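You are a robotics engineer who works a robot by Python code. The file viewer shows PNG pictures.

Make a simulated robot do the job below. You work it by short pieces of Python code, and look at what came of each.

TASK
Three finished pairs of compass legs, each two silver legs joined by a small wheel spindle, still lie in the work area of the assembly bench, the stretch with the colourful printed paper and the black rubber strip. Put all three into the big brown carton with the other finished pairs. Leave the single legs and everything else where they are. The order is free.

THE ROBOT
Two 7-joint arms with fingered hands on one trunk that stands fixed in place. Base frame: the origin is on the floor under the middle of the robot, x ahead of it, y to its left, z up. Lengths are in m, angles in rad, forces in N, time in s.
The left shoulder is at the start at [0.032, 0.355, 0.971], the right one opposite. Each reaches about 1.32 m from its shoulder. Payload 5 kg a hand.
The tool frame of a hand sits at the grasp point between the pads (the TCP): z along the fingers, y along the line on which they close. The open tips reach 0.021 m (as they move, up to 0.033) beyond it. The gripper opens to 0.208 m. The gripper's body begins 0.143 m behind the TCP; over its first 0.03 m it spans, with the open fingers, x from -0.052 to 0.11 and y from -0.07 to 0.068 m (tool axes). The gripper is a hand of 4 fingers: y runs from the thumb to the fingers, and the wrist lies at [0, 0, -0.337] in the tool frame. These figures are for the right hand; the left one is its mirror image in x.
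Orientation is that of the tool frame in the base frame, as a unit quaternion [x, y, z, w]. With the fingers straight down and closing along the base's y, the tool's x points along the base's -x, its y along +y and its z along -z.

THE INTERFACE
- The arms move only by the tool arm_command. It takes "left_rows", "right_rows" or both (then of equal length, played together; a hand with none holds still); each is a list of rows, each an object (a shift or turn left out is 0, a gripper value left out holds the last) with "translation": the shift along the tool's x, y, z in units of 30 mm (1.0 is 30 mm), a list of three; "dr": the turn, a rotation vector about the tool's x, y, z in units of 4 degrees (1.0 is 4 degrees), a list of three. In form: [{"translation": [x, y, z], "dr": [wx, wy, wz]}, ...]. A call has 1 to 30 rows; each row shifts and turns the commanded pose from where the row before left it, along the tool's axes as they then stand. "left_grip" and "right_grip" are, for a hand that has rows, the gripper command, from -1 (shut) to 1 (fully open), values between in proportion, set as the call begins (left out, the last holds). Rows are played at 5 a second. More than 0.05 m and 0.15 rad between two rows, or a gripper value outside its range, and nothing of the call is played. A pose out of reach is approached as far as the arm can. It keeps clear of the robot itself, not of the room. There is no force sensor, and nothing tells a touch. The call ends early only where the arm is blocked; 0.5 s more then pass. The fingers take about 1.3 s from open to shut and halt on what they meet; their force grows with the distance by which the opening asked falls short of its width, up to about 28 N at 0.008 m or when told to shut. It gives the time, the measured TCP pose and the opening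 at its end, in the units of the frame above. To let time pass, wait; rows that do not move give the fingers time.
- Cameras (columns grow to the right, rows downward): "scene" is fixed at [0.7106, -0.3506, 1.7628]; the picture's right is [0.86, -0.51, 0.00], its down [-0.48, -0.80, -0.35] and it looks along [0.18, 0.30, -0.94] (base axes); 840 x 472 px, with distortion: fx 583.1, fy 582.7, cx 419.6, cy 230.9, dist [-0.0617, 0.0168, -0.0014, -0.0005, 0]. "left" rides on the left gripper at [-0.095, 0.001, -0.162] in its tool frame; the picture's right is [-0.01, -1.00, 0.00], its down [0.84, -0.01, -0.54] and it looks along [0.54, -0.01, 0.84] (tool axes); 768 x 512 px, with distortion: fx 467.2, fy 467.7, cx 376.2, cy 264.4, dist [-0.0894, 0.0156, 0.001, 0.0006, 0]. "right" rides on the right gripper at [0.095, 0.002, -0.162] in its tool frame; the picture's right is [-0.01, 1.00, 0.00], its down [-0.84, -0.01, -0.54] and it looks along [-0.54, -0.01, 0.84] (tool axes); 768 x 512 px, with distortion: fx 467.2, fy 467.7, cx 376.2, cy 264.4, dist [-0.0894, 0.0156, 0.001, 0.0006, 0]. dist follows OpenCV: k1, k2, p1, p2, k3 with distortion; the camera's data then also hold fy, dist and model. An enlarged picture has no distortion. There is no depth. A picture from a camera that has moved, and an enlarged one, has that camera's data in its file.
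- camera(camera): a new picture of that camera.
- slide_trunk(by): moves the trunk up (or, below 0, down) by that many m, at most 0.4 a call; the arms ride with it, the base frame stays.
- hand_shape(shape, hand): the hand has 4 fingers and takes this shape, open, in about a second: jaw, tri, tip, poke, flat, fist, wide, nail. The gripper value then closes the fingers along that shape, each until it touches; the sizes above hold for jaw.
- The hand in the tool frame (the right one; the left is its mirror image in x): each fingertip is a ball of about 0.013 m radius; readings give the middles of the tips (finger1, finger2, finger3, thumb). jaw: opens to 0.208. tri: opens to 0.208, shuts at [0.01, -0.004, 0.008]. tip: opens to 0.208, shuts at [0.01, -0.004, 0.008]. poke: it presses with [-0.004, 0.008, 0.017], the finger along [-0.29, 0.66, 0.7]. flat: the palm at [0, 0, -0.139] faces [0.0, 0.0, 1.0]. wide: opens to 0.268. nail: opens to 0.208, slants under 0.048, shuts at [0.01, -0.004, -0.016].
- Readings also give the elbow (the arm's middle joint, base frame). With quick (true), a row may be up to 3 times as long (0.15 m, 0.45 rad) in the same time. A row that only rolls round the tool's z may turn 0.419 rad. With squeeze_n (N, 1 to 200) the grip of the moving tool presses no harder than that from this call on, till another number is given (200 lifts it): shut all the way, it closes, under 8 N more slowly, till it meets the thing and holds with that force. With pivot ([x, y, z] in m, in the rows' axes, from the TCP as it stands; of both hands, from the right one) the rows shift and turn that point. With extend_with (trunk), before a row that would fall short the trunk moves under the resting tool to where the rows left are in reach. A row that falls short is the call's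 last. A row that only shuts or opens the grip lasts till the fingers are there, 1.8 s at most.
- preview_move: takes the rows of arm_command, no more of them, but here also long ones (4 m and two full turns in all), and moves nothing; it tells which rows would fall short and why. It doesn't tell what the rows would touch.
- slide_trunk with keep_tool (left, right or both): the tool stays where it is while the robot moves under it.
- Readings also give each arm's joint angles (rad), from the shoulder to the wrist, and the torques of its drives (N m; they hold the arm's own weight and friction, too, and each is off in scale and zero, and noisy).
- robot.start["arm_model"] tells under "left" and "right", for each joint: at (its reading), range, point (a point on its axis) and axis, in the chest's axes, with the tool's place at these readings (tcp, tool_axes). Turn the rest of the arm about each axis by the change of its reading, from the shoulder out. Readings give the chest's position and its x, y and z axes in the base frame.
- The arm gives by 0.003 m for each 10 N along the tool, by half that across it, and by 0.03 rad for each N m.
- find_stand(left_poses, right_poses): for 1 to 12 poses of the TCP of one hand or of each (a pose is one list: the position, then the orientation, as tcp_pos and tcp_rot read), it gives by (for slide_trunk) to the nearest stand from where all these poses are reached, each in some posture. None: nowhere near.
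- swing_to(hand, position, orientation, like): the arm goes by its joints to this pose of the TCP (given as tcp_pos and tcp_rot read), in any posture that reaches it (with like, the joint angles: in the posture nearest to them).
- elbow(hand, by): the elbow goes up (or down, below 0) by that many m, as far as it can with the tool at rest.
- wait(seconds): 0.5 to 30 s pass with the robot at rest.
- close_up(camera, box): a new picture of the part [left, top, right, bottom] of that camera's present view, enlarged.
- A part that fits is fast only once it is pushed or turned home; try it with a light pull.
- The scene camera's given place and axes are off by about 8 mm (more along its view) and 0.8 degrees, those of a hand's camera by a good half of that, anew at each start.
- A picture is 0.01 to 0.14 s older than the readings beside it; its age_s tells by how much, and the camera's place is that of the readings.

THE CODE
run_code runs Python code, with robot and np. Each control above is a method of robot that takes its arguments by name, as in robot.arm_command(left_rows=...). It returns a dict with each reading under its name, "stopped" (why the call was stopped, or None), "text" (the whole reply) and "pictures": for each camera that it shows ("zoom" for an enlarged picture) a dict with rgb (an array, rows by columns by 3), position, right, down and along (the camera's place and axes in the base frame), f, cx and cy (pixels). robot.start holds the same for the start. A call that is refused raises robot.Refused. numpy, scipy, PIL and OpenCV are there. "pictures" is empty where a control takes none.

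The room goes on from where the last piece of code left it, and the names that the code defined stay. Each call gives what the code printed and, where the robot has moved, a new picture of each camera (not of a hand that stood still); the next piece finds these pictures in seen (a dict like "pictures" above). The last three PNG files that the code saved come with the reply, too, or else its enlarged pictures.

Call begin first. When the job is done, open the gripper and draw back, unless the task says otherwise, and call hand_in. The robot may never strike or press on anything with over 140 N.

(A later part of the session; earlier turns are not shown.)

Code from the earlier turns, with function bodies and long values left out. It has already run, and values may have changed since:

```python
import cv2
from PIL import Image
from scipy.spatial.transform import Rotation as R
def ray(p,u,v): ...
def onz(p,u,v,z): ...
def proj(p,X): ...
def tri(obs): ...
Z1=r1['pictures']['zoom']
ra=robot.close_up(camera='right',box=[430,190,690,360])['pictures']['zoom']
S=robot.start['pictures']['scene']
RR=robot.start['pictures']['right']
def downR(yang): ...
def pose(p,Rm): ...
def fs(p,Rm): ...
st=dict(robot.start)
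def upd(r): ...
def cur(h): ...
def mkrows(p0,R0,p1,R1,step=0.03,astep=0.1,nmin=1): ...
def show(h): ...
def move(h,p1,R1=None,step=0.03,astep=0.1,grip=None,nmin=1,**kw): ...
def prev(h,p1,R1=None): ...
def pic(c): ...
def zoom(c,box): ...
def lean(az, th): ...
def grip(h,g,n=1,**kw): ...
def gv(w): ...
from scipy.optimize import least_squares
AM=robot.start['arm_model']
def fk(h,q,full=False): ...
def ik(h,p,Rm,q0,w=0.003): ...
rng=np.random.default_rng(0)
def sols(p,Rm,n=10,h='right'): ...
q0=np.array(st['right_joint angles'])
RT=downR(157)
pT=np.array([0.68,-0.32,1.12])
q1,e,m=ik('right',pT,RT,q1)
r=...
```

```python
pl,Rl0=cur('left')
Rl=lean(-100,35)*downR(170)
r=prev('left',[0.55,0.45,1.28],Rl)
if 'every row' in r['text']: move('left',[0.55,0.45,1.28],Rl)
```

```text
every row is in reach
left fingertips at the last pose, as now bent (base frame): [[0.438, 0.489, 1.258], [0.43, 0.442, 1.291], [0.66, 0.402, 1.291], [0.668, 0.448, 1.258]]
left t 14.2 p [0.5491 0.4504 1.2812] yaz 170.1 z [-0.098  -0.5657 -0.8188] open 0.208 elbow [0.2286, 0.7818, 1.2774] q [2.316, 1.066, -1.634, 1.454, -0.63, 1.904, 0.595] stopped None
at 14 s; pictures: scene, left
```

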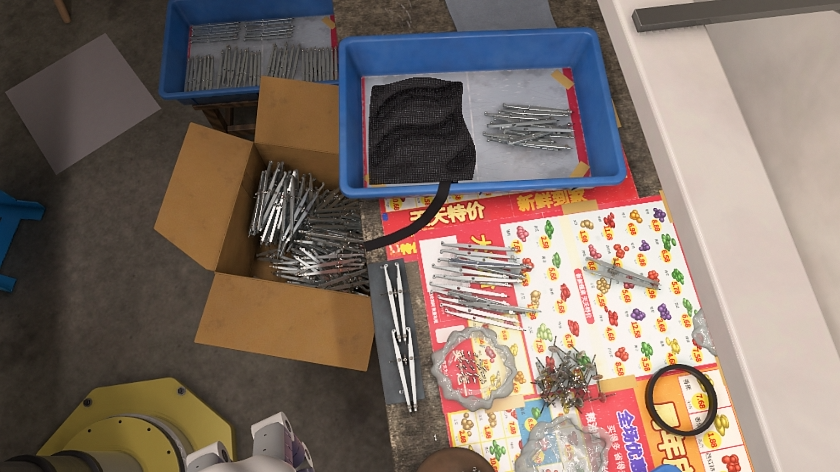

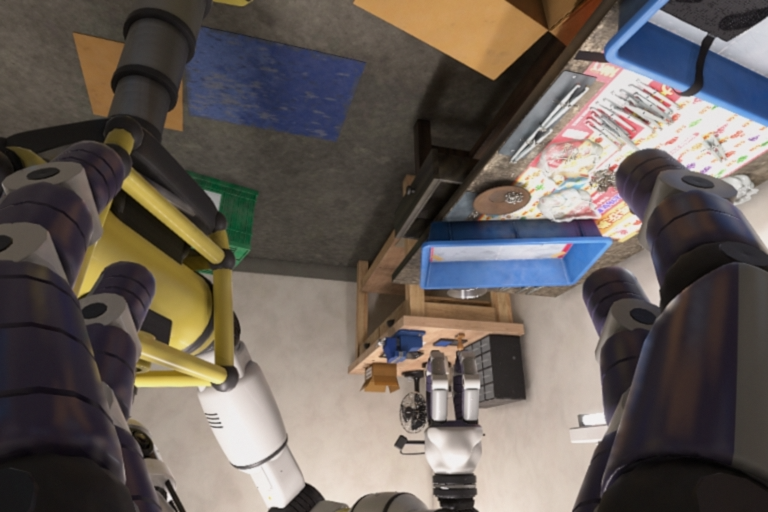

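```python
move('left',[0.56,0.62,1.22],lean(-60,10)*downR(190))
q0=np.array(st['right_joint angles'])
q1,e,m=ik('right',np.array([0.68,-0.32,1.15]),RT,q1)
def swingq(h,q):
    P,M=fk(h,q)
    r=upd(robot.swing_to(hand=h,position=[float(a) for a in P],orientation=[float(a) for a in R.from_matrix(M).as_quat()],like=[float(a) for a in q]))
    show(h);return r
for s in [0.2,0.4,0.6,0.8,1.0]:
    q=q0+(q1-q0)*s
    P,M=fk('right',q);print(s,P,np.round(q,2))
    assert P[2]>1.0
    try: r=swingq('right',q)
    except robot.Refused as ex: print('refused',ex);break
    if r['stopped']:break
```

```text
left t 16.1 p [0.5603 0.6184 1.2179] yaz -169.4 z [ 0.0831 -0.1523 -0.9848] open 0.208 elbow [0.1755, 0.8078, 1.2775] q [2.499, 1.157, -1.829, 1.546, -1.082, 2.018, 0.691] stopped None
0.2 [ 0.5177 -0.632   1.2069] [ 0.23  2.18  0.14  1.71 -0.72  1.54  2.11]
right t 18.9 p [ 0.5185 -0.6314  1.2072] yaz 73.1 z [ 0.2243  0.2415 -0.9441] open 0.0381 elbow [-0.0089, -0.767, 1.3921] q [0.23, 2.19, 0.12, 1.705, -0.703, 1.536, 2.091] stopped None
0.4 [ 0.5083 -0.7064  1.0962] [ 0.75  1.8  -0.37  1.66 -0.79  1.6   1.89]
right t 21.6 p [ 0.5085 -0.7052  1.0974] yaz 82.1 z [ 0.268   0.5441 -0.7951] open 0.0381 elbow [-0.0212, -0.8547, 1.2004] q [0.7, 1.817, -0.34, 1.653, -0.763, 1.585, 1.874] stopped None
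0.6 [ 0.5961 -0.5791  1.0235] [ 1.28  1.41 -0.87  1.61 -0.86  1.66  1.67]
right t 24.4 p [ 0.5955 -0.5792  1.0232] yaz 112.6 z [ 0.0897  0.7013 -0.7072] open 0.0385 elbow [0.1316, -0.8569, 1.078] q [1.197, 1.407, -0.794, 1.614, -0.873, 1.656, 1.676] stopped None
0.8 [ 0.6608 -0.3978  1.0616] [ 1.8   1.03 -1.38  1.55 -0.93  1.71  1.44]
right t 27.4 p [ 0.66   -0.3969  1.0621] yaz 142.2 z [-0.1048  0.5188 -0.8484] open 0.0385 elbow [0.31, -0.7701, 1.1575] q [1.765, 1.021, -1.325, 1.55, -0.948, 1.735, 1.454] stopped None
1.0 [ 0.6783 -0.3195  1.1517] [ 2.32  0.64 -1.88  1.5  -1.    1.77  1.22]
right t 30.5 p [ 0.6784 -0.3197  1.1514] yaz 156.9 z [-0.0006 -0.0028 -1.    ] open 0.0385 elbow [0.3373, -0.6289, 1.3873] q [2.353, 0.637, -1.932, 1.506, -0.976, 1.745, 1.211] stopped None
at 30 s; pictures: scene, right, left
```

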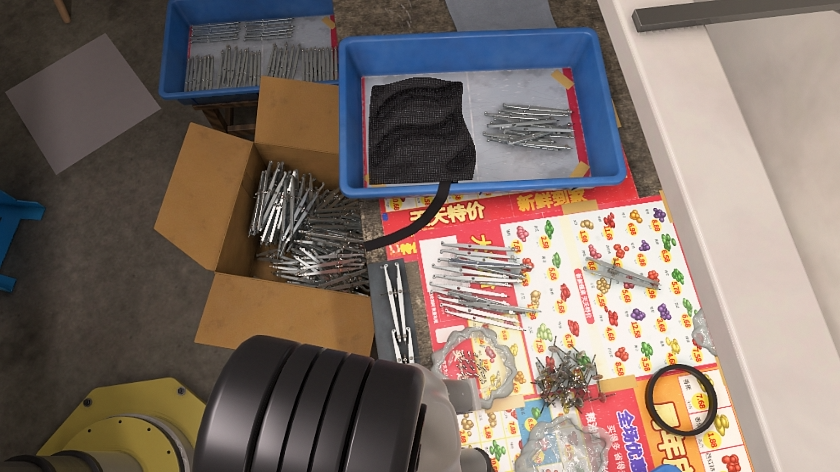

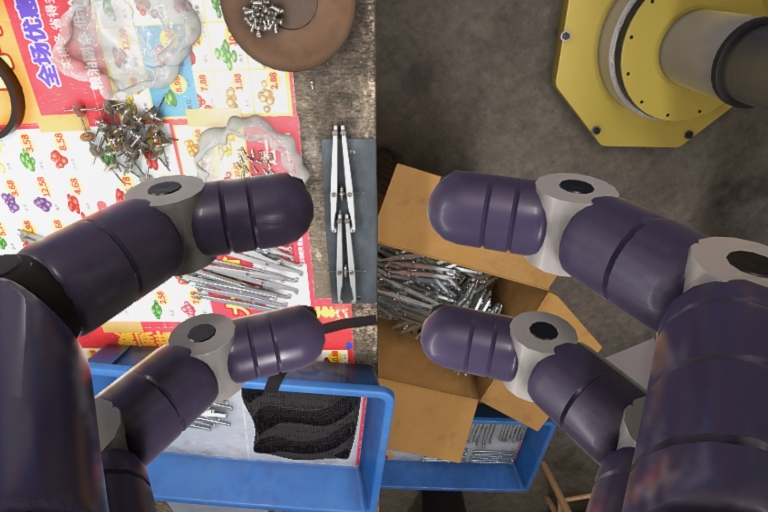

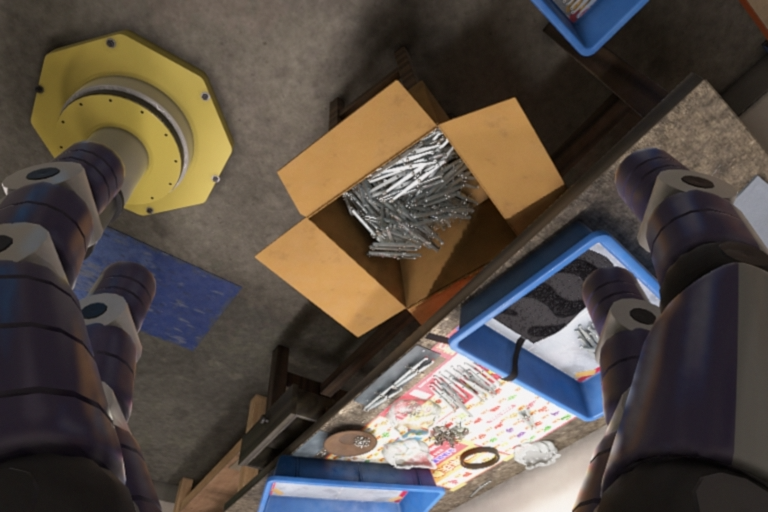

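```python
r=upd(robot.slide_trunk(by=-0.12));show('right')
views=[]
def snap():
    upd(robot.wait(seconds=0.5))
    p=pic('right');p['tcp']=cur('right');views.append(p);return p
move('right',[0.76,-0.27,0.95],downR(157),grip=1);snap()
move('right',[0.76,-0.20,0.90],downR(157));snap()
move('right',[0.84,-0.28,0.92],downR(120));snap()
move('right',[0.80,-0.25,0.92],downR(80));snap()
move('right',[0.93,-0.28,0.93],lean(0,15)*downR(90));snap()
move('right',[0.80,-0.24,0.92],downR(200));snap()
move('right',[0.76,-0.24,0.88],downR(157));snap()
ims=[Image.fromarray(v['rgb']) for v in views]
W=Image.new('RGB',(768*2,512*3))
for i,im in enumerate(ims[:6]):W.paste(im,((i%2)*768,(i//2)*512))
W.save('views.png')
```

```text
right t 32.5 p [ 0.6778 -0.3207  1.0328] yaz 156.9 z [ 0.0017  0.0011 -1.    ] open 0.0385 elbow [0.4049, -0.6479, 1.173] q [2.089, 0.681, -1.459, 1.534, -1.194, 1.976, 1.356] stopped None
right t 33.9 p [ 0.7594 -0.2689  0.9485] yaz 156.9 z [-0.0094 -0.0038 -0.9999] open 0.2065 elbow [0.4337, -0.5909, 1.1834] q [2.105, 0.55, -1.714, 1.395, -1.176, 1.766, 1.255] stopped None
right t 35.4 p [ 0.7616 -0.1989  0.8995] yaz 157.3 z [-0.     -0.0072 -1.    ] open 0.2067 elbow [0.4596, -0.557, 1.1703] q [2.053, 0.471, -1.714, 1.424, -1.201, 1.691, 1.344] stopped None
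right t 37.7 p [ 0.8395 -0.279   0.9216] yaz 120.0 z [-0.0079  0.0062 -1.    ] open 0.2067 elbow [0.4612, -0.5466, 1.1733] q [2.075, 0.456, -1.798, 1.157, -1.178, 1.721, 1.731] stopped None
right t 40.0 p [ 0.8011 -0.252   0.9185] yaz 79.7 z [ 0.0011 -0.0101 -0.9999] open 0.2067 elbow [0.4464, -0.5551, 1.2027] q [2.142, 0.469, -1.873, 1.306, -1.121, 1.655, 2.531] stopped None
right t 41.9 p [ 0.9304 -0.2796  0.9309] yaz 90.3 z [ 0.2519  0.0045 -0.9677] open 0.2067 elbow [0.4592, -0.5401, 1.1872] q [2.094, 0.44, -1.854, 1.143, -1.304, 1.489, 2.232] stopped None
right t 46.8 p [ 0.7985 -0.2399  0.9197] yaz -159.5 z [ 0.0033 -0.0023 -1.    ] open 0.2067 elbow [0.4603, -0.5574, 1.1616] q [2.039, 0.478, -1.686, 1.302, -1.234, 1.749, 0.475] stopped None
right t 49.3 p [ 0.7594 -0.2397  0.8804] yaz 156.8 z [-0.0022  0.0033 -1.    ] open 0.2067 elbow [0.4444, -0.5867, 1.1663] q [2.066, 0.543, -1.773, 1.475, -1.19, 1.644, 1.312] stopped None
at 50 s; pictures: scene, right, left, views.png
```

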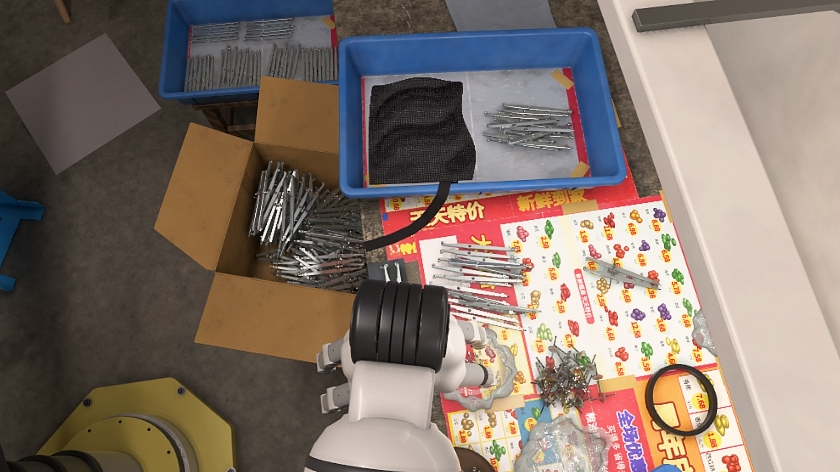

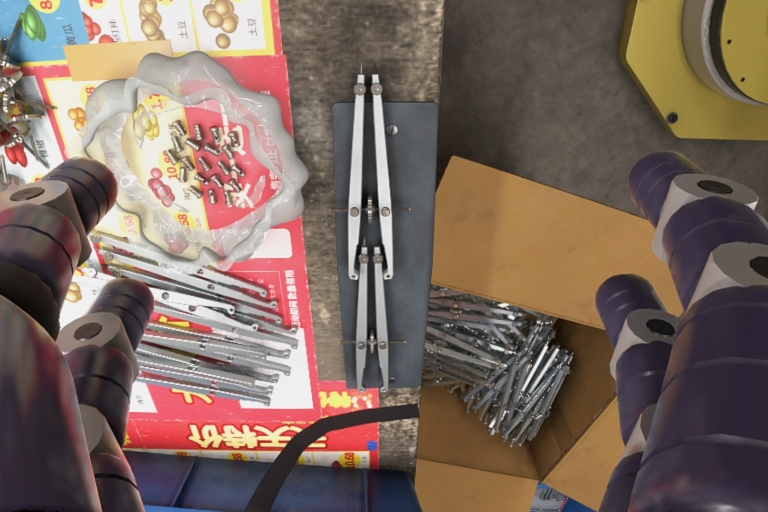

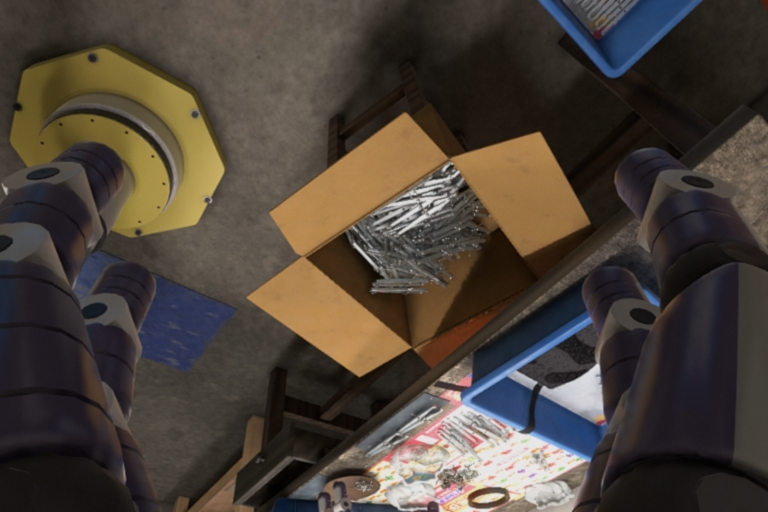

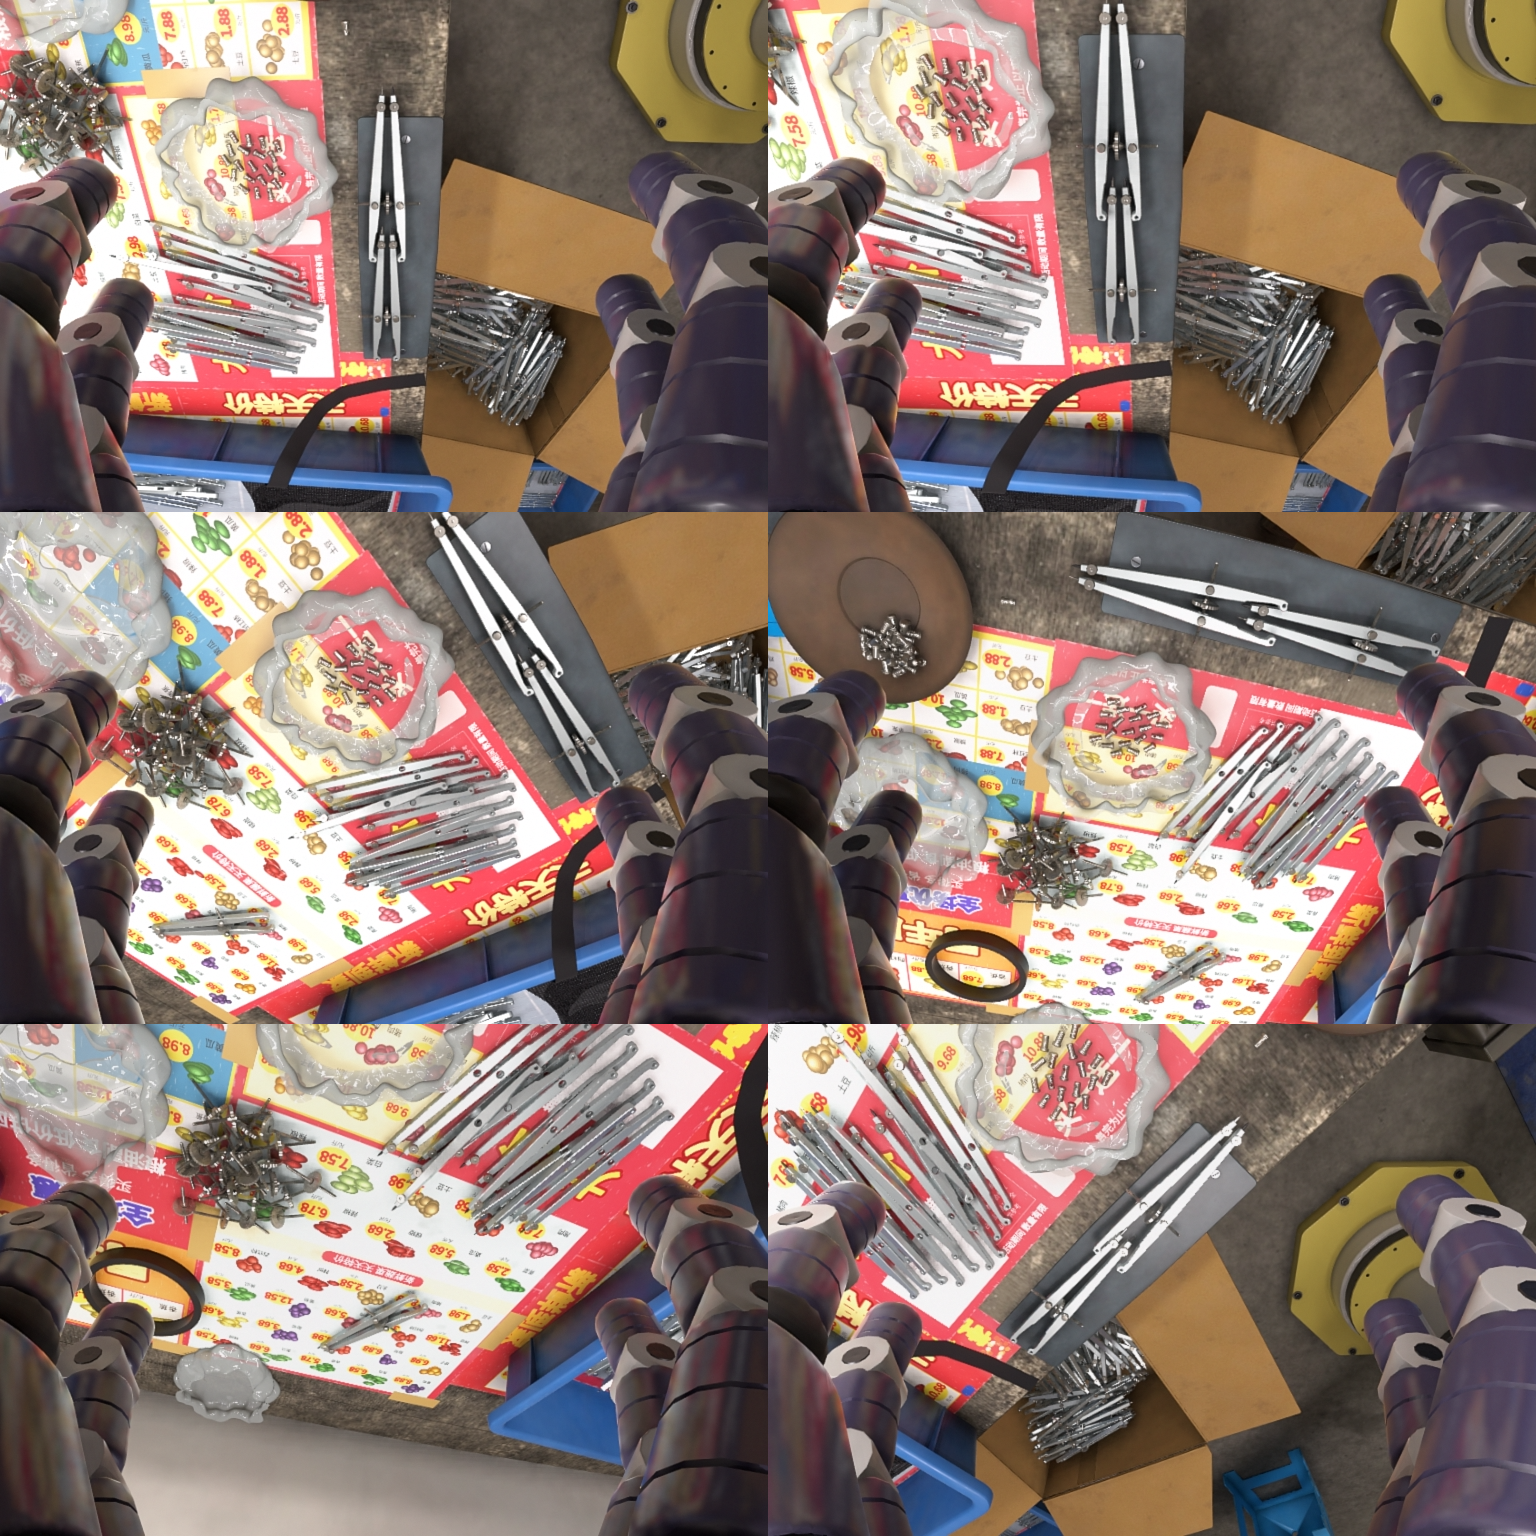

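```python
def corr(p,x):
    # x: 3 shift + 3 rot in camera axes
    M=np.array([p['right'],p['down'],p['along']]).T
    U,_,Vt=np.linalg.svd(M);M=U@Vt
    q=dict(p);q['position']=np.array(p['position'])+M@x[:3]
    M2=M@R.from_rotvec(x[3:6]).as_matrix()
    q['right'],q['down'],q['along']=M2.T
    return q
def projN(p,X):
    X=X-p['position'];c=np.stack([X@p['right'],X@p['down'],X@p['along']],-1)
    x=c[...,0]/c[...,2];y=c[...,1]/c[...,2];r2=x*x+y*y
    d=p.get('dist');
    if d is not None:
        k1,k2,p1,p2,k3=d;s=1+k1*r2+k2*r2**2
        x,y=x*s+2*p1*x*y+p2*(r2+2*x*x),y*s+p1*(r2+2*y*y)+2*p2*x*y
    u=p['f']*x+p['cx'];v=p.get('fy',p['f'])*y+p['cy']
    bad=(c[...,2]<=0)|(r2>1.5);u=np.where(bad,-1,u);v=np.where(bad,-1,v)
    return u,v
def ortho(p,z,x0,x1,y0,y1,res=0.0007):
    xs=np.arange(x0,x1,res);ys=np.arange(y1,y0,-res)
    X,Y=np.meshgrid(xs,ys);P=np.stack([X,Y,np.full_like(X,z)],-1)
    u,v=projN(p,P)
    return cv2.remap(p['rgb'],u.astype(np.float32),v.astype(np.float32),cv2.INTER_CUBIC),u,v
def raysN(p,uv):
    K=np.array([[p['f'],0,p['cx']],[0,p.get('fy',p['f']),p['cy']],[0,0,1]])
    d=np.array(p['dist']) if p.get('dist') is not None else np.zeros(5)
    n=cv2.undistortPoints(uv.reshape(-1,1,2).astype(float),K,d).reshape(-1,2)
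    return np.c_[n,np.ones(len(n))]
sift=cv2.SIFT_create(6000,contrastThreshold=0.02)
allv=views+[RR]
F=[]
for p in allv:
    im,u,v=ortho(p,0.78,0.66,1.3,-0.55,0.02)
    k,d=sift.detectAndCompute(cv2.cvtColor(im,cv2.COLOR_RGB2GRAY),None)
    xy=np.array([a.pt for a in k]);from scipy.ndimage import map_coordinates
    uv=np.c_[map_coordinates(u,[xy[:,1],xy[:,0]],order=1),map_coordinates(v,[xy[:,1],xy[:,0]],order=1)]
    ok=(uv[:,0]>5)&(uv[:,0]<763)&(uv[:,1]>5)&(uv[:,1]<507)
    F.append((xy[ok],uv[ok],d[ok]))
bf=cv2.BFMatcher();MS=[]
for i in range(len(allv)):
    for j in range(i):
        m=[a for a,b in bf.knnMatch(F[i][2],F[j][2],k=2) if a.distance<0.7*b.distance]
        a=np.array([x.queryIdx for x in m]);b=np.array([x.trainIdx for x in m])
        if len(a)<8:continue
        ok=np.linalg.norm(F[i][0][a]-F[j][0][b],axis=1)<30;a=a[ok];b=b[ok]
        if len(a)<12:continue
        H,inl=cv2.findHomography(F[i][0][a],F[j][0][b],cv2.RANSAC,1.2)
        inl=inl.ravel()>0
        if inl.sum()<12:continue
        MS.append((i,j,raysN(allv[i],F[i][1][a[inl]]),raysN(allv[j],F[j][1][b[inl]])))
print([(i,j,len(a)) for i,j,a,b in MS])
def hit(p,n,z):
    d=n@np.array([p['right'],p['down'],p['along']]);return p['position']+d*((z-p['position'][2])/d[:,2])[:,None]
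def res(x):
    C=[corr(p,x) for p in allv];o=[]
    for i,j,a,b in MS:
        o.append(((hit(C[i],a,x[6])-hit(C[j],b,x[6]))[:,:2]/np.sqrt(len(a)/20)).ravel()/0.0005)
    return np.r_[np.concatenate(o),x[:3]/0.004,x[3:6]/0.008]
s=least_squares(res,np.r_[np.zeros(6),0.78],loss='soft_l1',x_scale=0.01)
XC=s.x;print(XC,np.sqrt(np.mean(res(XC)**2)),np.sqrt(np.mean(res(np.r_[np.zeros(6),0.78])**2)))
print(np.sqrt(np.diag(np.linalg.inv(s.jac.T@s.jac))))
```

```text
[(1, 0, 555), (2, 0, 799), (2, 1, 513), (3, 0, 404), (3, 1, 329), (3, 2, 789), (4, 0, 156), (4, 1, 121), (4, 2, 750), (4, 3, 696), (5, 0, 531), (5, 1, 380), (5, 2, 372), (5, 3, 296), (5, 4, 96), (6, 0, 747), (6, 1, 624), (6, 2, 510), (6, 3, 295), (6, 4, 91), (6, 5, 443), (7, 0, 323), (7, 1, 97), (7, 2, 211), (7, 3, 297), (7, 4, 172), (7, 5, 43), (7, 6, 192)]
[ 0.0008 -0.0083  0.001   0.004  -0.0003 -0.0025  0.7328] 0.5675771703352275 3.41319454656913
[0.0001 0.0002 0.0002 0.0002 0.0002 0.0001 0.0003]
at 50 s; pictures: none, as the robot has not moved
```

```python
obs=[(0,406,138),(1,371,63),(6,392,130),(2,486,35),(3,369,49),(5,449,149)]
print(tri([(views[i],u,v) for i,u,v in obs]))
print(tri([(corr(views[i],XC),u,v) for i,u,v in obs]))
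for v in views:
    P,Rm=v['tcp'];print(v['position'],Rm.inv().apply(v['position']-P),Rm.inv().apply(v['along']),v['age_s'])
for z in [0.72,0.74,0.76,0.78]:
    s2=least_squares(lambda x:res(np.r_[x,z]),np.zeros(6),loss='soft_l1',x_scale=0.01);print(z,s2.x,np.sqrt(np.mean(s2.fun**2)))
print('scene+right',tri([(Z1,398,378),(corr(ra,XC),166,149)]))
```

```text
(array([ 0.7472, -0.2461,  0.7605]), [0.0021, 0.0028, 0.001, 0.0046, 0.0014, 0.0013])
(array([ 0.7435, -0.247 ,  0.7342]), [0.0007, 0.0007, 0.0008, 0.0016, 0.0009, 0.0014])
[ 0.7218 -0.356   1.1099] [ 0.0939  0.0008 -0.1615] [-0.5399 -0.0056  0.8416] 0.124
[ 0.7238 -0.2851  1.0618] [ 0.0942  0.0017 -0.1625] [-0.5376 -0.0091  0.8431] 0.095
[ 0.7578 -0.3266  1.0859] [ 0.0938 -0.0005 -0.164 ] [-0.5391 -0.0083  0.8422] 0.101
[ 0.7083 -0.2318  1.0806] [ 0.0948  0.0024 -0.1622] [-0.5389 -0.0068  0.8424] 0.107
[ 0.7958 -0.2786  1.0631] [ 0.096   0.0012 -0.1623] [-0.5388 -0.004   0.8423] 0.112
[ 0.8302 -0.3294  1.0814] [ 0.0953  0.0016 -0.1614] [-0.5381 -0.008   0.8429] 0.125
[ 0.7225 -0.3276  1.0431] [ 0.0952  0.0006 -0.1631] [-0.5385 -0.0086  0.8426] 0.098
0.72 [ 0.001  -0.0147  0.0085  0.0032 -0.0018 -0.0028] 0.6491603531247075
0.74 [ 0.0006 -0.0047 -0.0031  0.0046  0.0006 -0.0023] 0.5984876732308961
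0.76 [-0.0002  0.005  -0.0143  0.0054  0.0035 -0.0013] 0.8952226759502373
0.78 [-0.0012  0.0149 -0.0269  0.0057  0.0063  0.0004] 1.3467174365774874
scene+right (array([ 0.7287, -0.2564,  0.7628]), [0.0034, 0.0034])
at 50 s; pictures: none, as the robot has not moved
```

```python
def safe_move(h,p,Rm,**kw):
    p0,R0=cur(h)
    rows=mkrows(p0,R0,p,Rm,0.04,0.12)
    if len(rows)>30: rows=mkrows(p0,R0,p,Rm,10,10,30)
    r=robot.preview_move(**{h+'_rows':rows})
    if 'every row' in r['text']:
        return move(h,p,Rm,**kw)
    print('NOT MOVED',r['text']);return None
n0=len(views)
for p,Rm in [([0.80,-0.27,0.88],lean(-113,25)*downR(157)),([0.85,-0.30,0.88],lean(67,25)*downR(157)),([0.92,-0.28,0.88],lean(0,35)*downR(90)),([1.10,-0.28,0.88],lean(-15,38)*downR(75)),([1.05,-0.22,0.90],lean(-35,35)*downR(55))]:
    if safe_move('right',p,Rm) is not None: snap()
W=Image.new('RGB',(768*2,512*3))
for i,v in enumerate(views[n0:]):W.paste(Image.fromarray(v['rgb']),((i%2)*768,(i//2)*512))
W.save('views.png')
```

```text
right t 51.3 p [ 0.7998 -0.27    0.8806] yaz 157.0 z [-0.1559 -0.3843 -0.9099] open 0.2067 elbow [0.4835, -0.4361, 1.2009] q [2.112, 0.22, -2.054, 1.098, -1.168, 1.885, 1.117] stopped None
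right t 54.1 p [ 0.8498 -0.3004  0.8809] yaz 157.0 z [ 0.1655  0.3839 -0.9084] open 0.2067 elbow [0.3945, -0.6778, 1.1275] q [2.04, 0.756, -1.81, 1.412, -1.058, 1.3, 1.018] stopped None
right t 57.5 p [ 0.9211 -0.279   0.8796] yaz 90.0 z [ 0.5759  0.007  -0.8175] open 0.2067 elbow [0.4002, -0.6179, 1.2121] q [2.231, 0.602, -2.093, 1.646, -1.611, 1.047, 2.63] stopped None
right t 59.8 p [ 1.0999 -0.2797  0.8799] yaz 75.3 z [ 0.5901 -0.1594 -0.7914] open 0.2067 elbow [0.4952, -0.4624, 1.1638] q [2.04, 0.279, -2.08, 1.005, -1.573, 1.093, 2.583] stopped None
right t 62.2 p [ 1.0507 -0.219   0.9014] yaz 54.8 z [ 0.4703 -0.3277 -0.8194] open 0.2067 elbow [0.4978, -0.371, 1.1809] q [2.072, 0.091, -2.117, 0.89, -1.504, 1.344, 2.923] stopped None
at 63 s; pictures: scene, right, views.png
```

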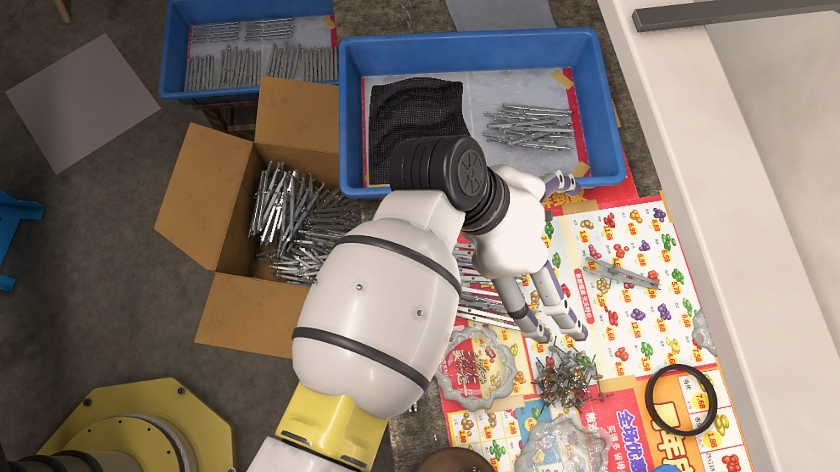

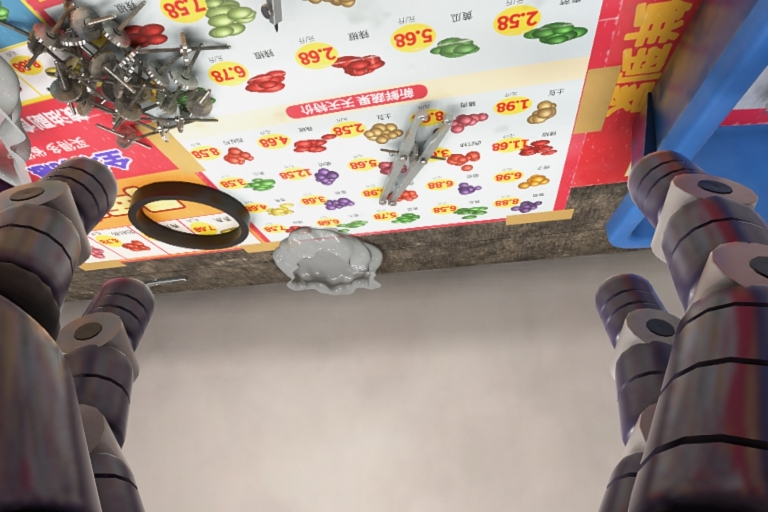

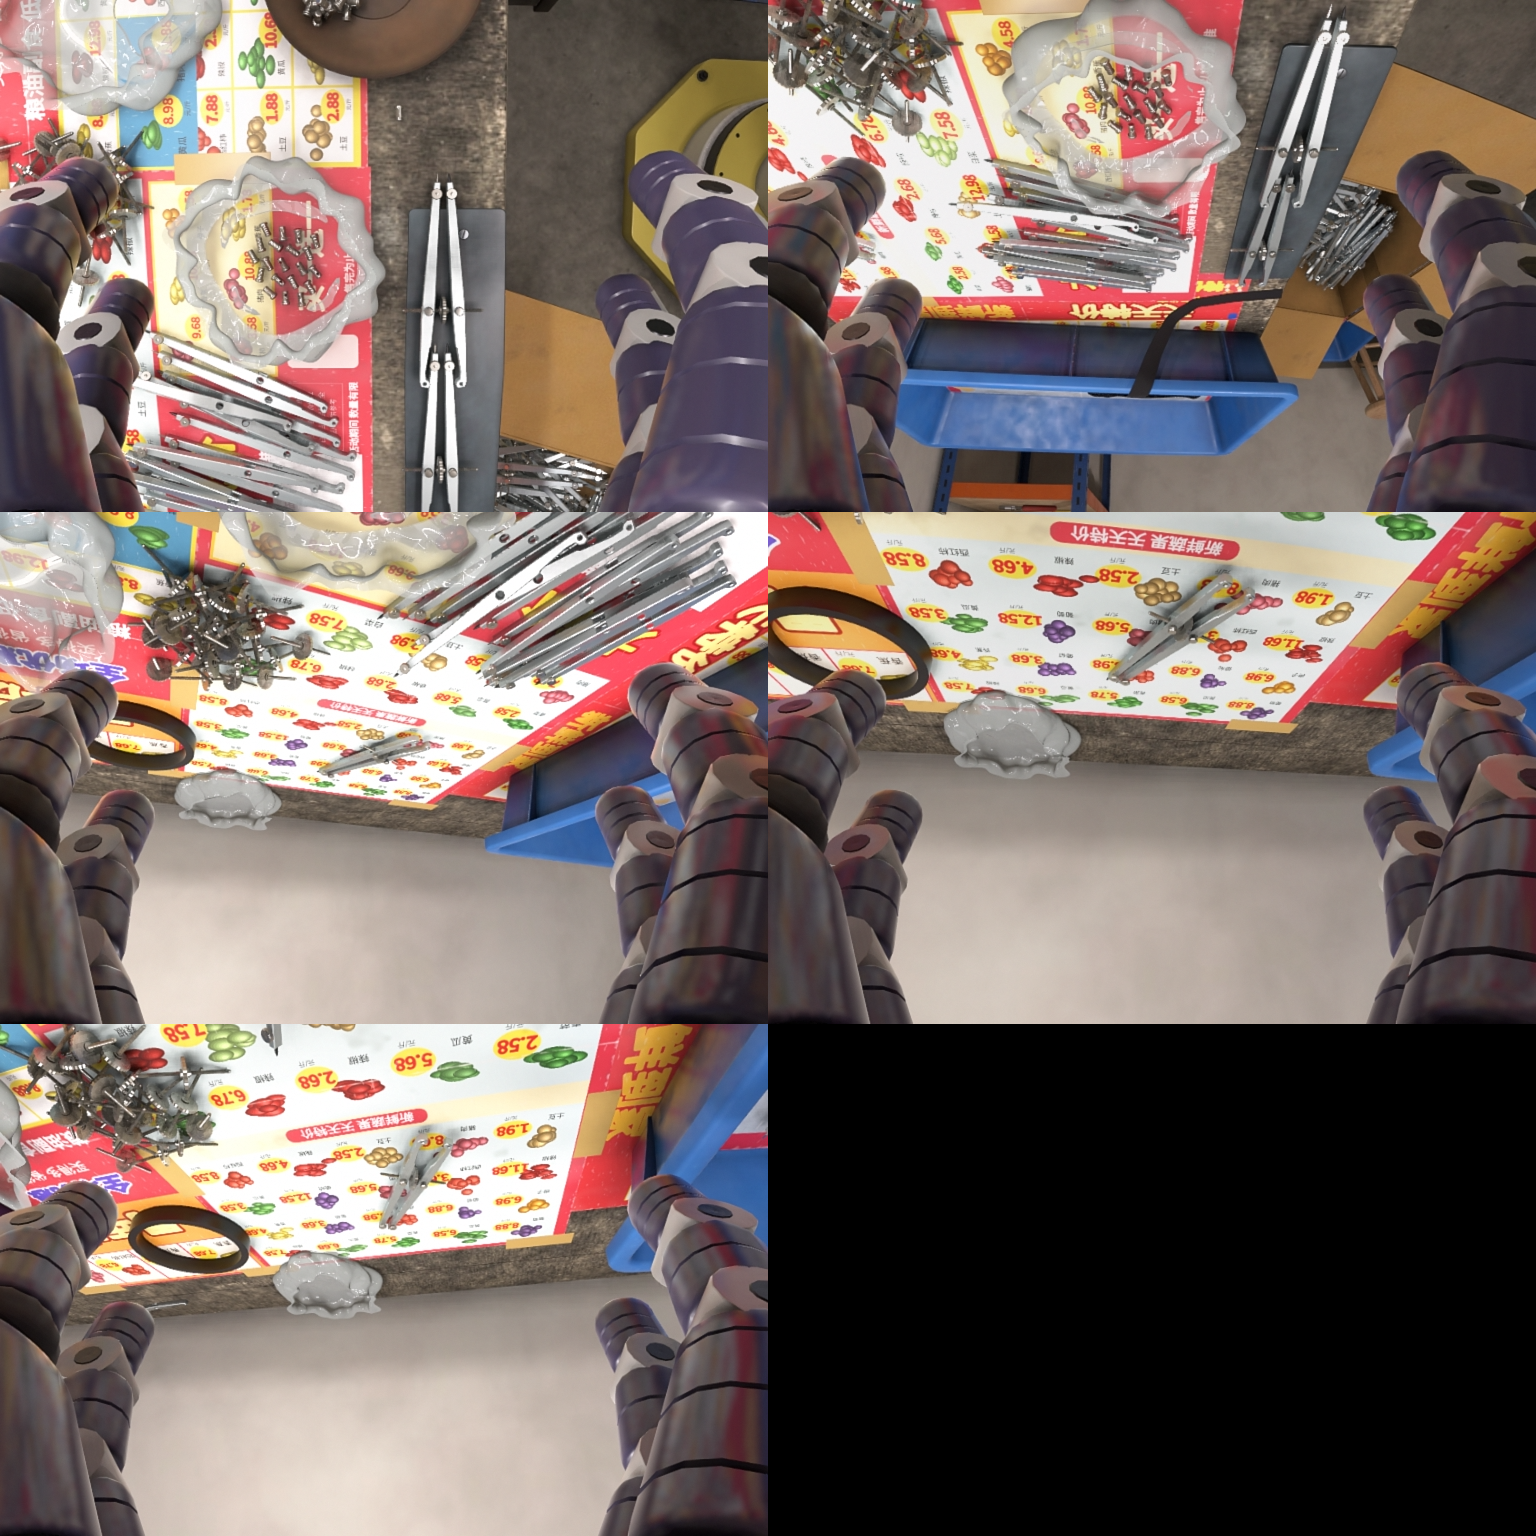

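```python
move('right',[0.95,-0.27,0.97],lean(-20,20)*downR(90),grip=gv(0.08))
move('right',[0.76,-0.27,0.92],downR(157))
allv=views+[RR]
F=[]
for p in allv:
    im,u,v=ortho(corr(p,XC),0.735,0.68,1.36,-0.58,0.04)
    k,d=sift.detectAndCompute(cv2.cvtColor(im,cv2.COLOR_RGB2GRAY),None)
    xy=np.array([a.pt for a in k])
    uv=np.c_[map_coordinates(u,[xy[:,1],xy[:,0]],order=1),map_coordinates(v,[xy[:,1],xy[:,0]],order=1)]
    ok=(uv[:,0]>5)&(uv[:,0]<763)&(uv[:,1]>5)&(uv[:,1]<507)
    F.append((xy[ok],uv[ok],d[ok]))
MS=[]
for i in range(len(allv)):
    for j in range(i):
        m=[a for a,b in bf.knnMatch(F[i][2],F[j][2],k=2) if a.distance<0.7*b.distance]
        a=np.array([x.queryIdx for x in m]);b=np.array([x.trainIdx for x in m])
        if len(a)<8:continue
        ok=np.linalg.norm(F[i][0][a]-F[j][0][b],axis=1)<30;a=a[ok];b=b[ok]
        if len(a)<30:continue
        H,inl=cv2.findHomography(F[i][0][a],F[j][0][b],cv2.RANSAC,1.0)
        inl=np.flatnonzero(inl.ravel()>0)
        if len(inl)<30:continue
        inl=rng.permutation(inl)[:60]
        MS.append((i,j,raysN(allv[i],F[i][1][a[inl]]),raysN(allv[j],F[j][1][b[inl]])))
NV=len(allv)
def res2(x):
    C=[corr(p,x[:6]+x[7+6*k:13+6*k]) for k,p in enumerate(allv)];o=[]
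    for i,j,a,b in MS:
        o.append(((hit(C[i],a,x[6])-hit(C[j],b,x[6]))[:,:2]).ravel()/0.0008)
    e=x[7:].reshape(-1,6)
    return np.r_[np.concatenate(o),x[:3]/0.004,x[3:6]/0.008,(e[:,:3]/0.0007).ravel(),(e[:,3:]/0.002).ravel()]
s=least_squares(res2,np.r_[XC,np.zeros(6*NV)],loss='soft_l1',x_scale=0.01,max_nfev=20)
XA=s.x;XC=XA[:7];print(XC,np.sqrt(np.mean(s.fun**2)));print(np.sqrt(np.diag(np.linalg.inv(s.jac.T@s.jac)))[:7]);print(XA[7:].reshape(-1,6))
CV=[corr(p,XA[:6]+XA[7+6*k:13+6*k]) for k,p in enumerate(allv)]
def diff():
    n=pic('scene')['rgb'];d=np.abs(cv2.GaussianBlur(n,(0,0),1).astype(int)-cv2.GaussianBlur(S['rgb'],(0,0),1).astype(int)).max(2)
    Image.fromarray(np.vstack([n,np.repeat(np.clip(d*4,0,255).astype(np.uint8)[...,None],3,2)])).save('diff.png')
diff()
```

```text
right t 64.7 p [ 0.9492 -0.2693  0.9694] yaz 88.7 z [ 0.3208 -0.1204 -0.9395] open 0.0892 elbow [0.4584, -0.4966, 1.228] q [2.176, 0.342, -1.96, 1.093, -1.323, 1.482, 2.244] stopped None
right t 68.6 p [ 0.7588 -0.2707  0.9219] yaz 157.0 z [-0.005   0.0039 -1.    ] open 0.0797 elbow [0.4265, -0.598, 1.1942] q [2.149, 0.562, -1.826, 1.438, -1.131, 1.674, 1.243] stopped None
[ 0.0022 -0.0026 -0.0049  0.0066 -0.0001 -0.0049  0.7421] 0.2867154050057517
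[0.0004 0.0007 0.0008 0.0007 0.0012 0.0013 0.0012]
[[-0.0007  0.0005  0.0001  0.0013 -0.0006 -0.0005]
 [-0.0002 -0.0003 -0.0007 -0.0009  0.0009  0.0001]
 [-0.     -0.0017  0.0013  0.0014 -0.0003 -0.0014]
 [-0.0012  0.0001 -0.0001  0.0007  0.0002  0.0015]
 [ 0.0012  0.0008  0.0008  0.0019 -0.0016 -0.0003]
 [-0.0002  0.0005 -0.0002 -0.0008 -0.0012  0.0007]
 [-0.0001 -0.0002  0.001   0.0001  0.0006  0.0003]
 [-0.0001 -0.0006 -0.0001  0.0001  0.0007 -0.0016]
 [ 0.0007 -0.0005 -0.0003 -0.0006  0.001   0.0001]
 [-0.      0.0001 -0.0002 -0.0006  0.0004  0.0003]
 [ 0.0001  0.0006 -0.0019 -0.0011  0.0004 -0.0012]
 [ 0.      0.0001 -0.0002  0.0001  0.0001  0.0003]
 [ 0.0007 -0.0001  0.0004 -0.0006 -0.001   0.001 ]]
at 69 s; pictures: scene, right, diff.png
```

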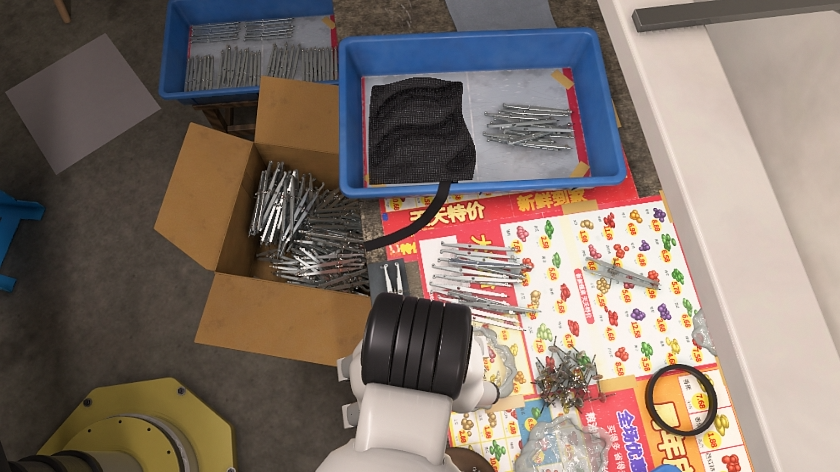

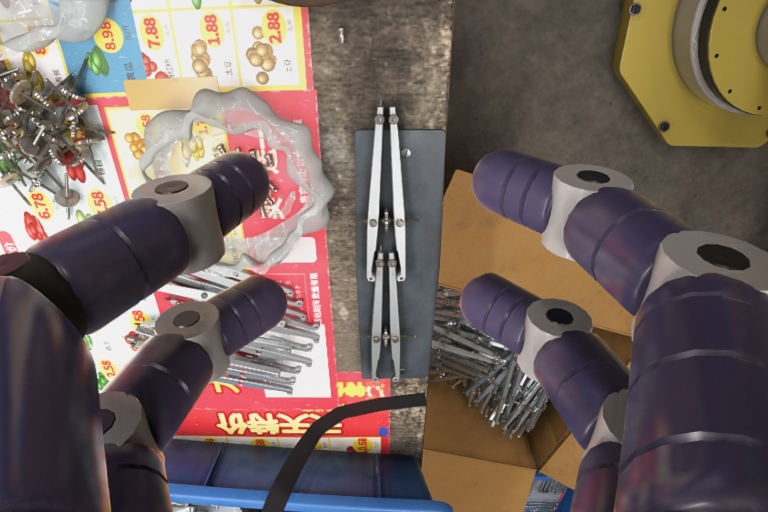

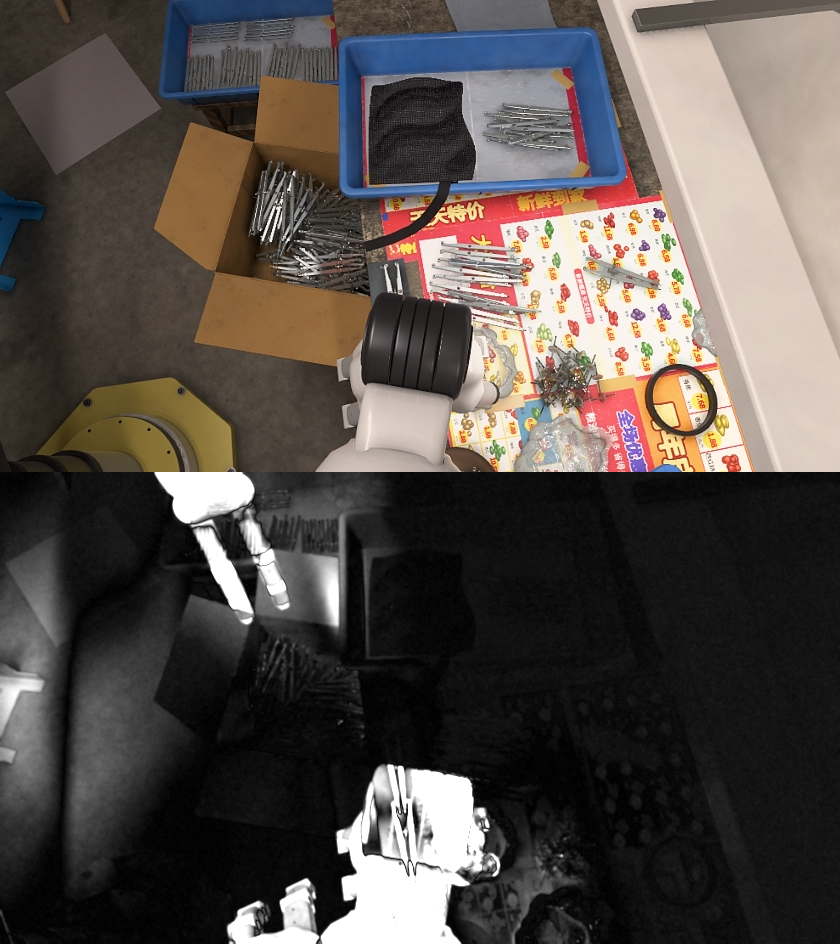

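```python
from PIL import ImageDraw
ZT=XC[6]
def omap(p,z,c,az,L=0.16,Wd=0.06,res=0.00025,grid=0.01):
    # map centred at c; picture's right = azimuth az
    e1=np.array([np.cos(np.radians(az)),np.sin(np.radians(az)),0]);e2=np.array([-e1[1],e1[0],0])
    a=np.arange(-L,L,res);b=np.arange(Wd,-Wd,-res);A,B=np.meshgrid(a,b)
    P=np.array([c[0],c[1],z])+A[...,None]*e1+B[...,None]*e2
    u,v=projN(p,P);im=Image.fromarray(cv2.remap(p['rgb'],u.astype(np.float32),v.astype(np.float32),cv2.INTER_CUBIC))
    d=ImageDraw.Draw(im)
    for x in np.arange(-int(L/grid),int(L/grid)+1)*grid:
        for y in np.arange(-int(Wd/grid),int(Wd/grid)+1)*grid:
            X=(x+L)/res;Y=(Wd-y)/res;col=(255,0,0) if abs(x)<1e-6 or abs(y)<1e-6 else (0,255,0);d.ellipse([X-1,Y-1,X+1,Y+1],fill=col)
    return im,(lambda X,Y:np.array([c[0],c[1],z])+(X*res-L)*e1+(Wd-Y*res)*e2)
def stack(ims,fn):
    W=Image.new('RGB',(max(i.width for i in ims),sum(i.height for i in ims)));y=0
    for i in ims:W.paste(i,(0,y));y+=i.height
    W.save(fn)
cAB=[0.785,-0.175]
mm=[omap(CV[k],0.753,cAB,67,Wd=0.045) for k in (7,6,3,2)]
stack([m[0] for m in mm],'ab.png')
```

```text
at 69 s; pictures: ab.png
```

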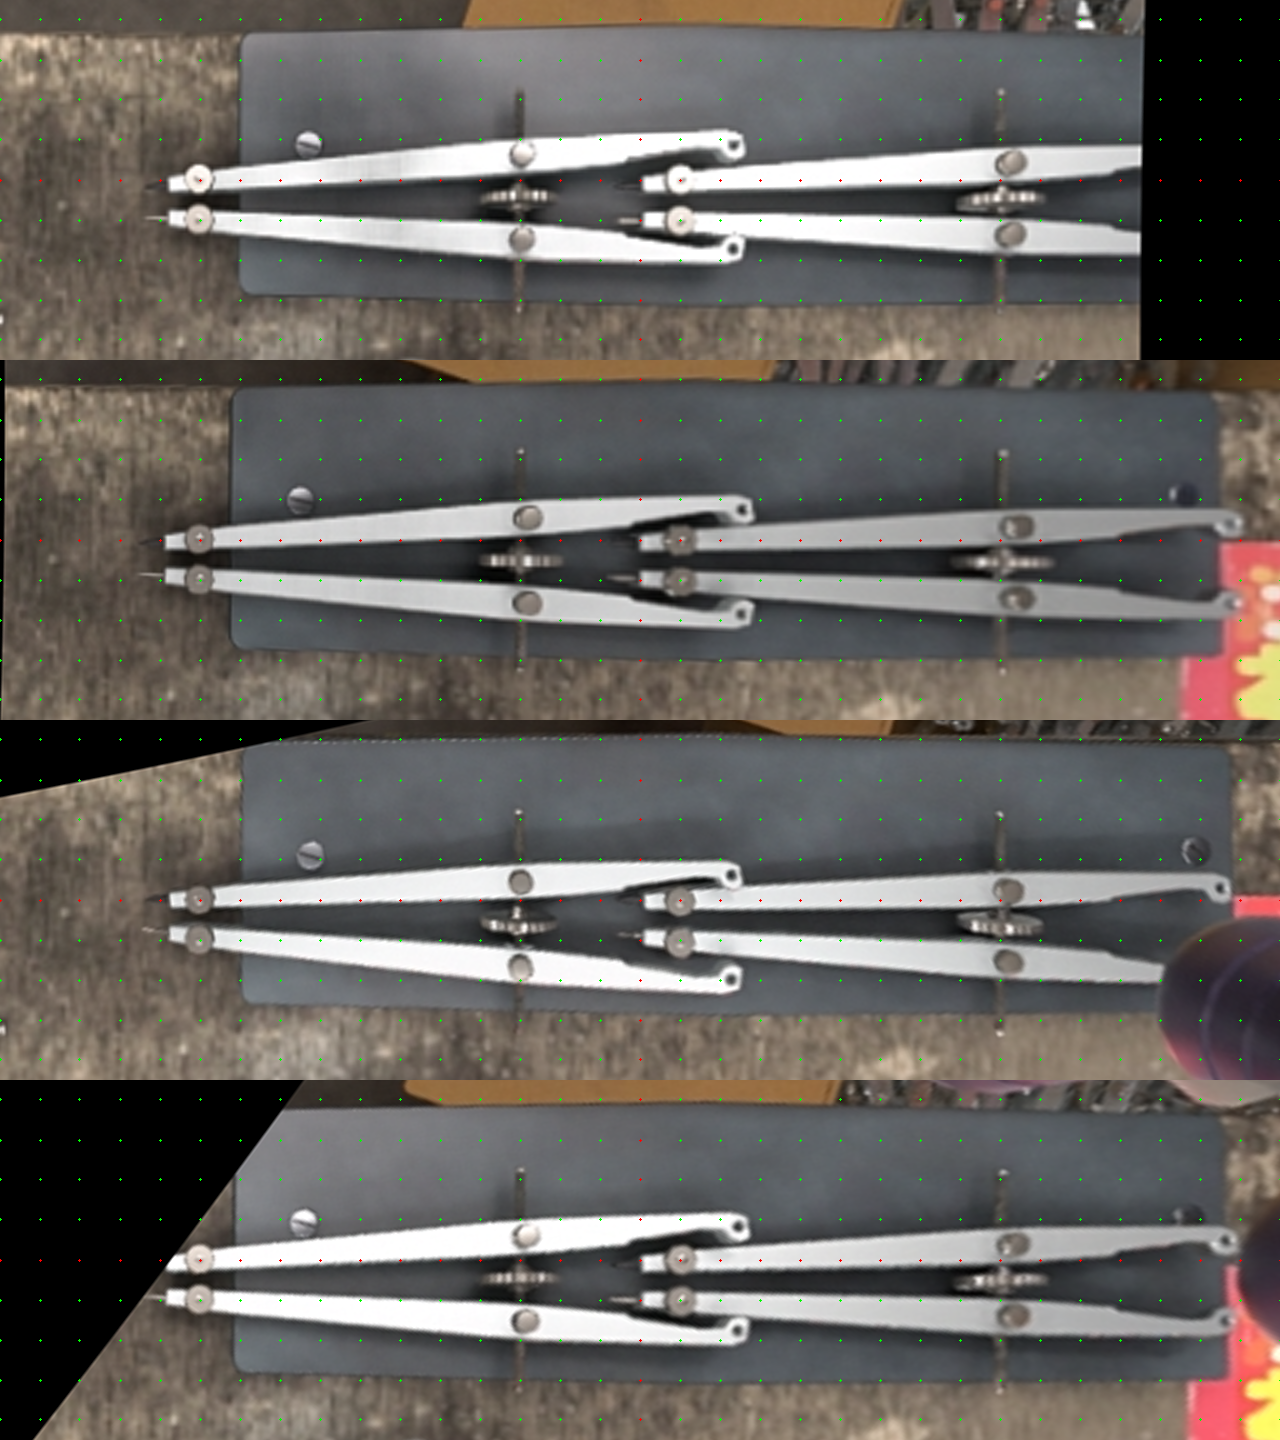

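```python
e1=np.array([np.cos(np.radians(67)),np.sin(np.radians(67)),0]);e2=np.array([-e1[1],e1[0],0]);c0=np.array([*cAB,0])
def stz(X): return np.array([(X-c0)@e1,(X-c0)@e2,X[2]])
def tri_m(ks,mm,pts):
    obs=[]
    for k,m,pt in zip(ks,mm,pts):
        if pt is None: continue
        u,v=projN(CV[k],m[1](*pt));obs.append((CV[k],float(u),float(v)))
    X,e=tri(obs);return stz(X),e
ks=(7,6,3,2)
for nm,pts in {'screw':[(309,145),(301,140),(311,135),(304,143)],'Bknob':[(199,179),(200,179),(199,179),(199,179)],'Bpiv':[(523,153),(528,157),(520,162),(526,155)],'Bhole':[(733,145),(742,150),(731,155),(738,147)],'Bspindle':[(520,92),(520,92),(518,92),(520,90)],'Aknob':[(681,179),(680,180),(680,181),(682,179)],'Apiv':[(1011,161),(1018,166),(1009,170),(1015,164)]}.items():
    print(nm,tri_m(ks,mm,pts))
m2=[omap(CV[k],0.765,c0[:2]+(-0.04*e1-0.06*e2)[:2],67,L=0.1,Wd=0.075,res=0.0003) for k in (7,6,3,2)]
W=Image.new('RGB',(667*2,500*2))
for i,m in enumerate(m2):W.paste(m[0],((i%2)*667,(i//2)*500))
W.save('dish.png')
```

```text
screw (array([-0.0823,  0.0102,  0.7445]), [0.0, 0.0001, 0.0001, 0.0])
Bknob (array([-0.1102,  0.0002,  0.7533]), [0.0001, 0.0001, 0.0001, 0.0001])
Bpiv (array([-0.031 ,  0.0056,  0.7595]), [0.0002, 0.0002, 0.0001, 0.0])
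Bhole (array([0.0202, 0.0074, 0.761 ]), [0.0001, 0.0001, 0.0, 0.0001])
Bspindle (array([-0.0304,  0.022 ,  0.7539]), [0.0003, 0.0001, 0.0002, 0.0003])
Aknob (array([0.0098, 0.    , 0.754 ]), [0.0001, 0.0003, 0.0001, 0.0003])
Apiv (array([0.0888, 0.0035, 0.7595]), [0.0002, 0.0001, 0.0, 0.0002])
at 69 s; pictures: dish.png
```

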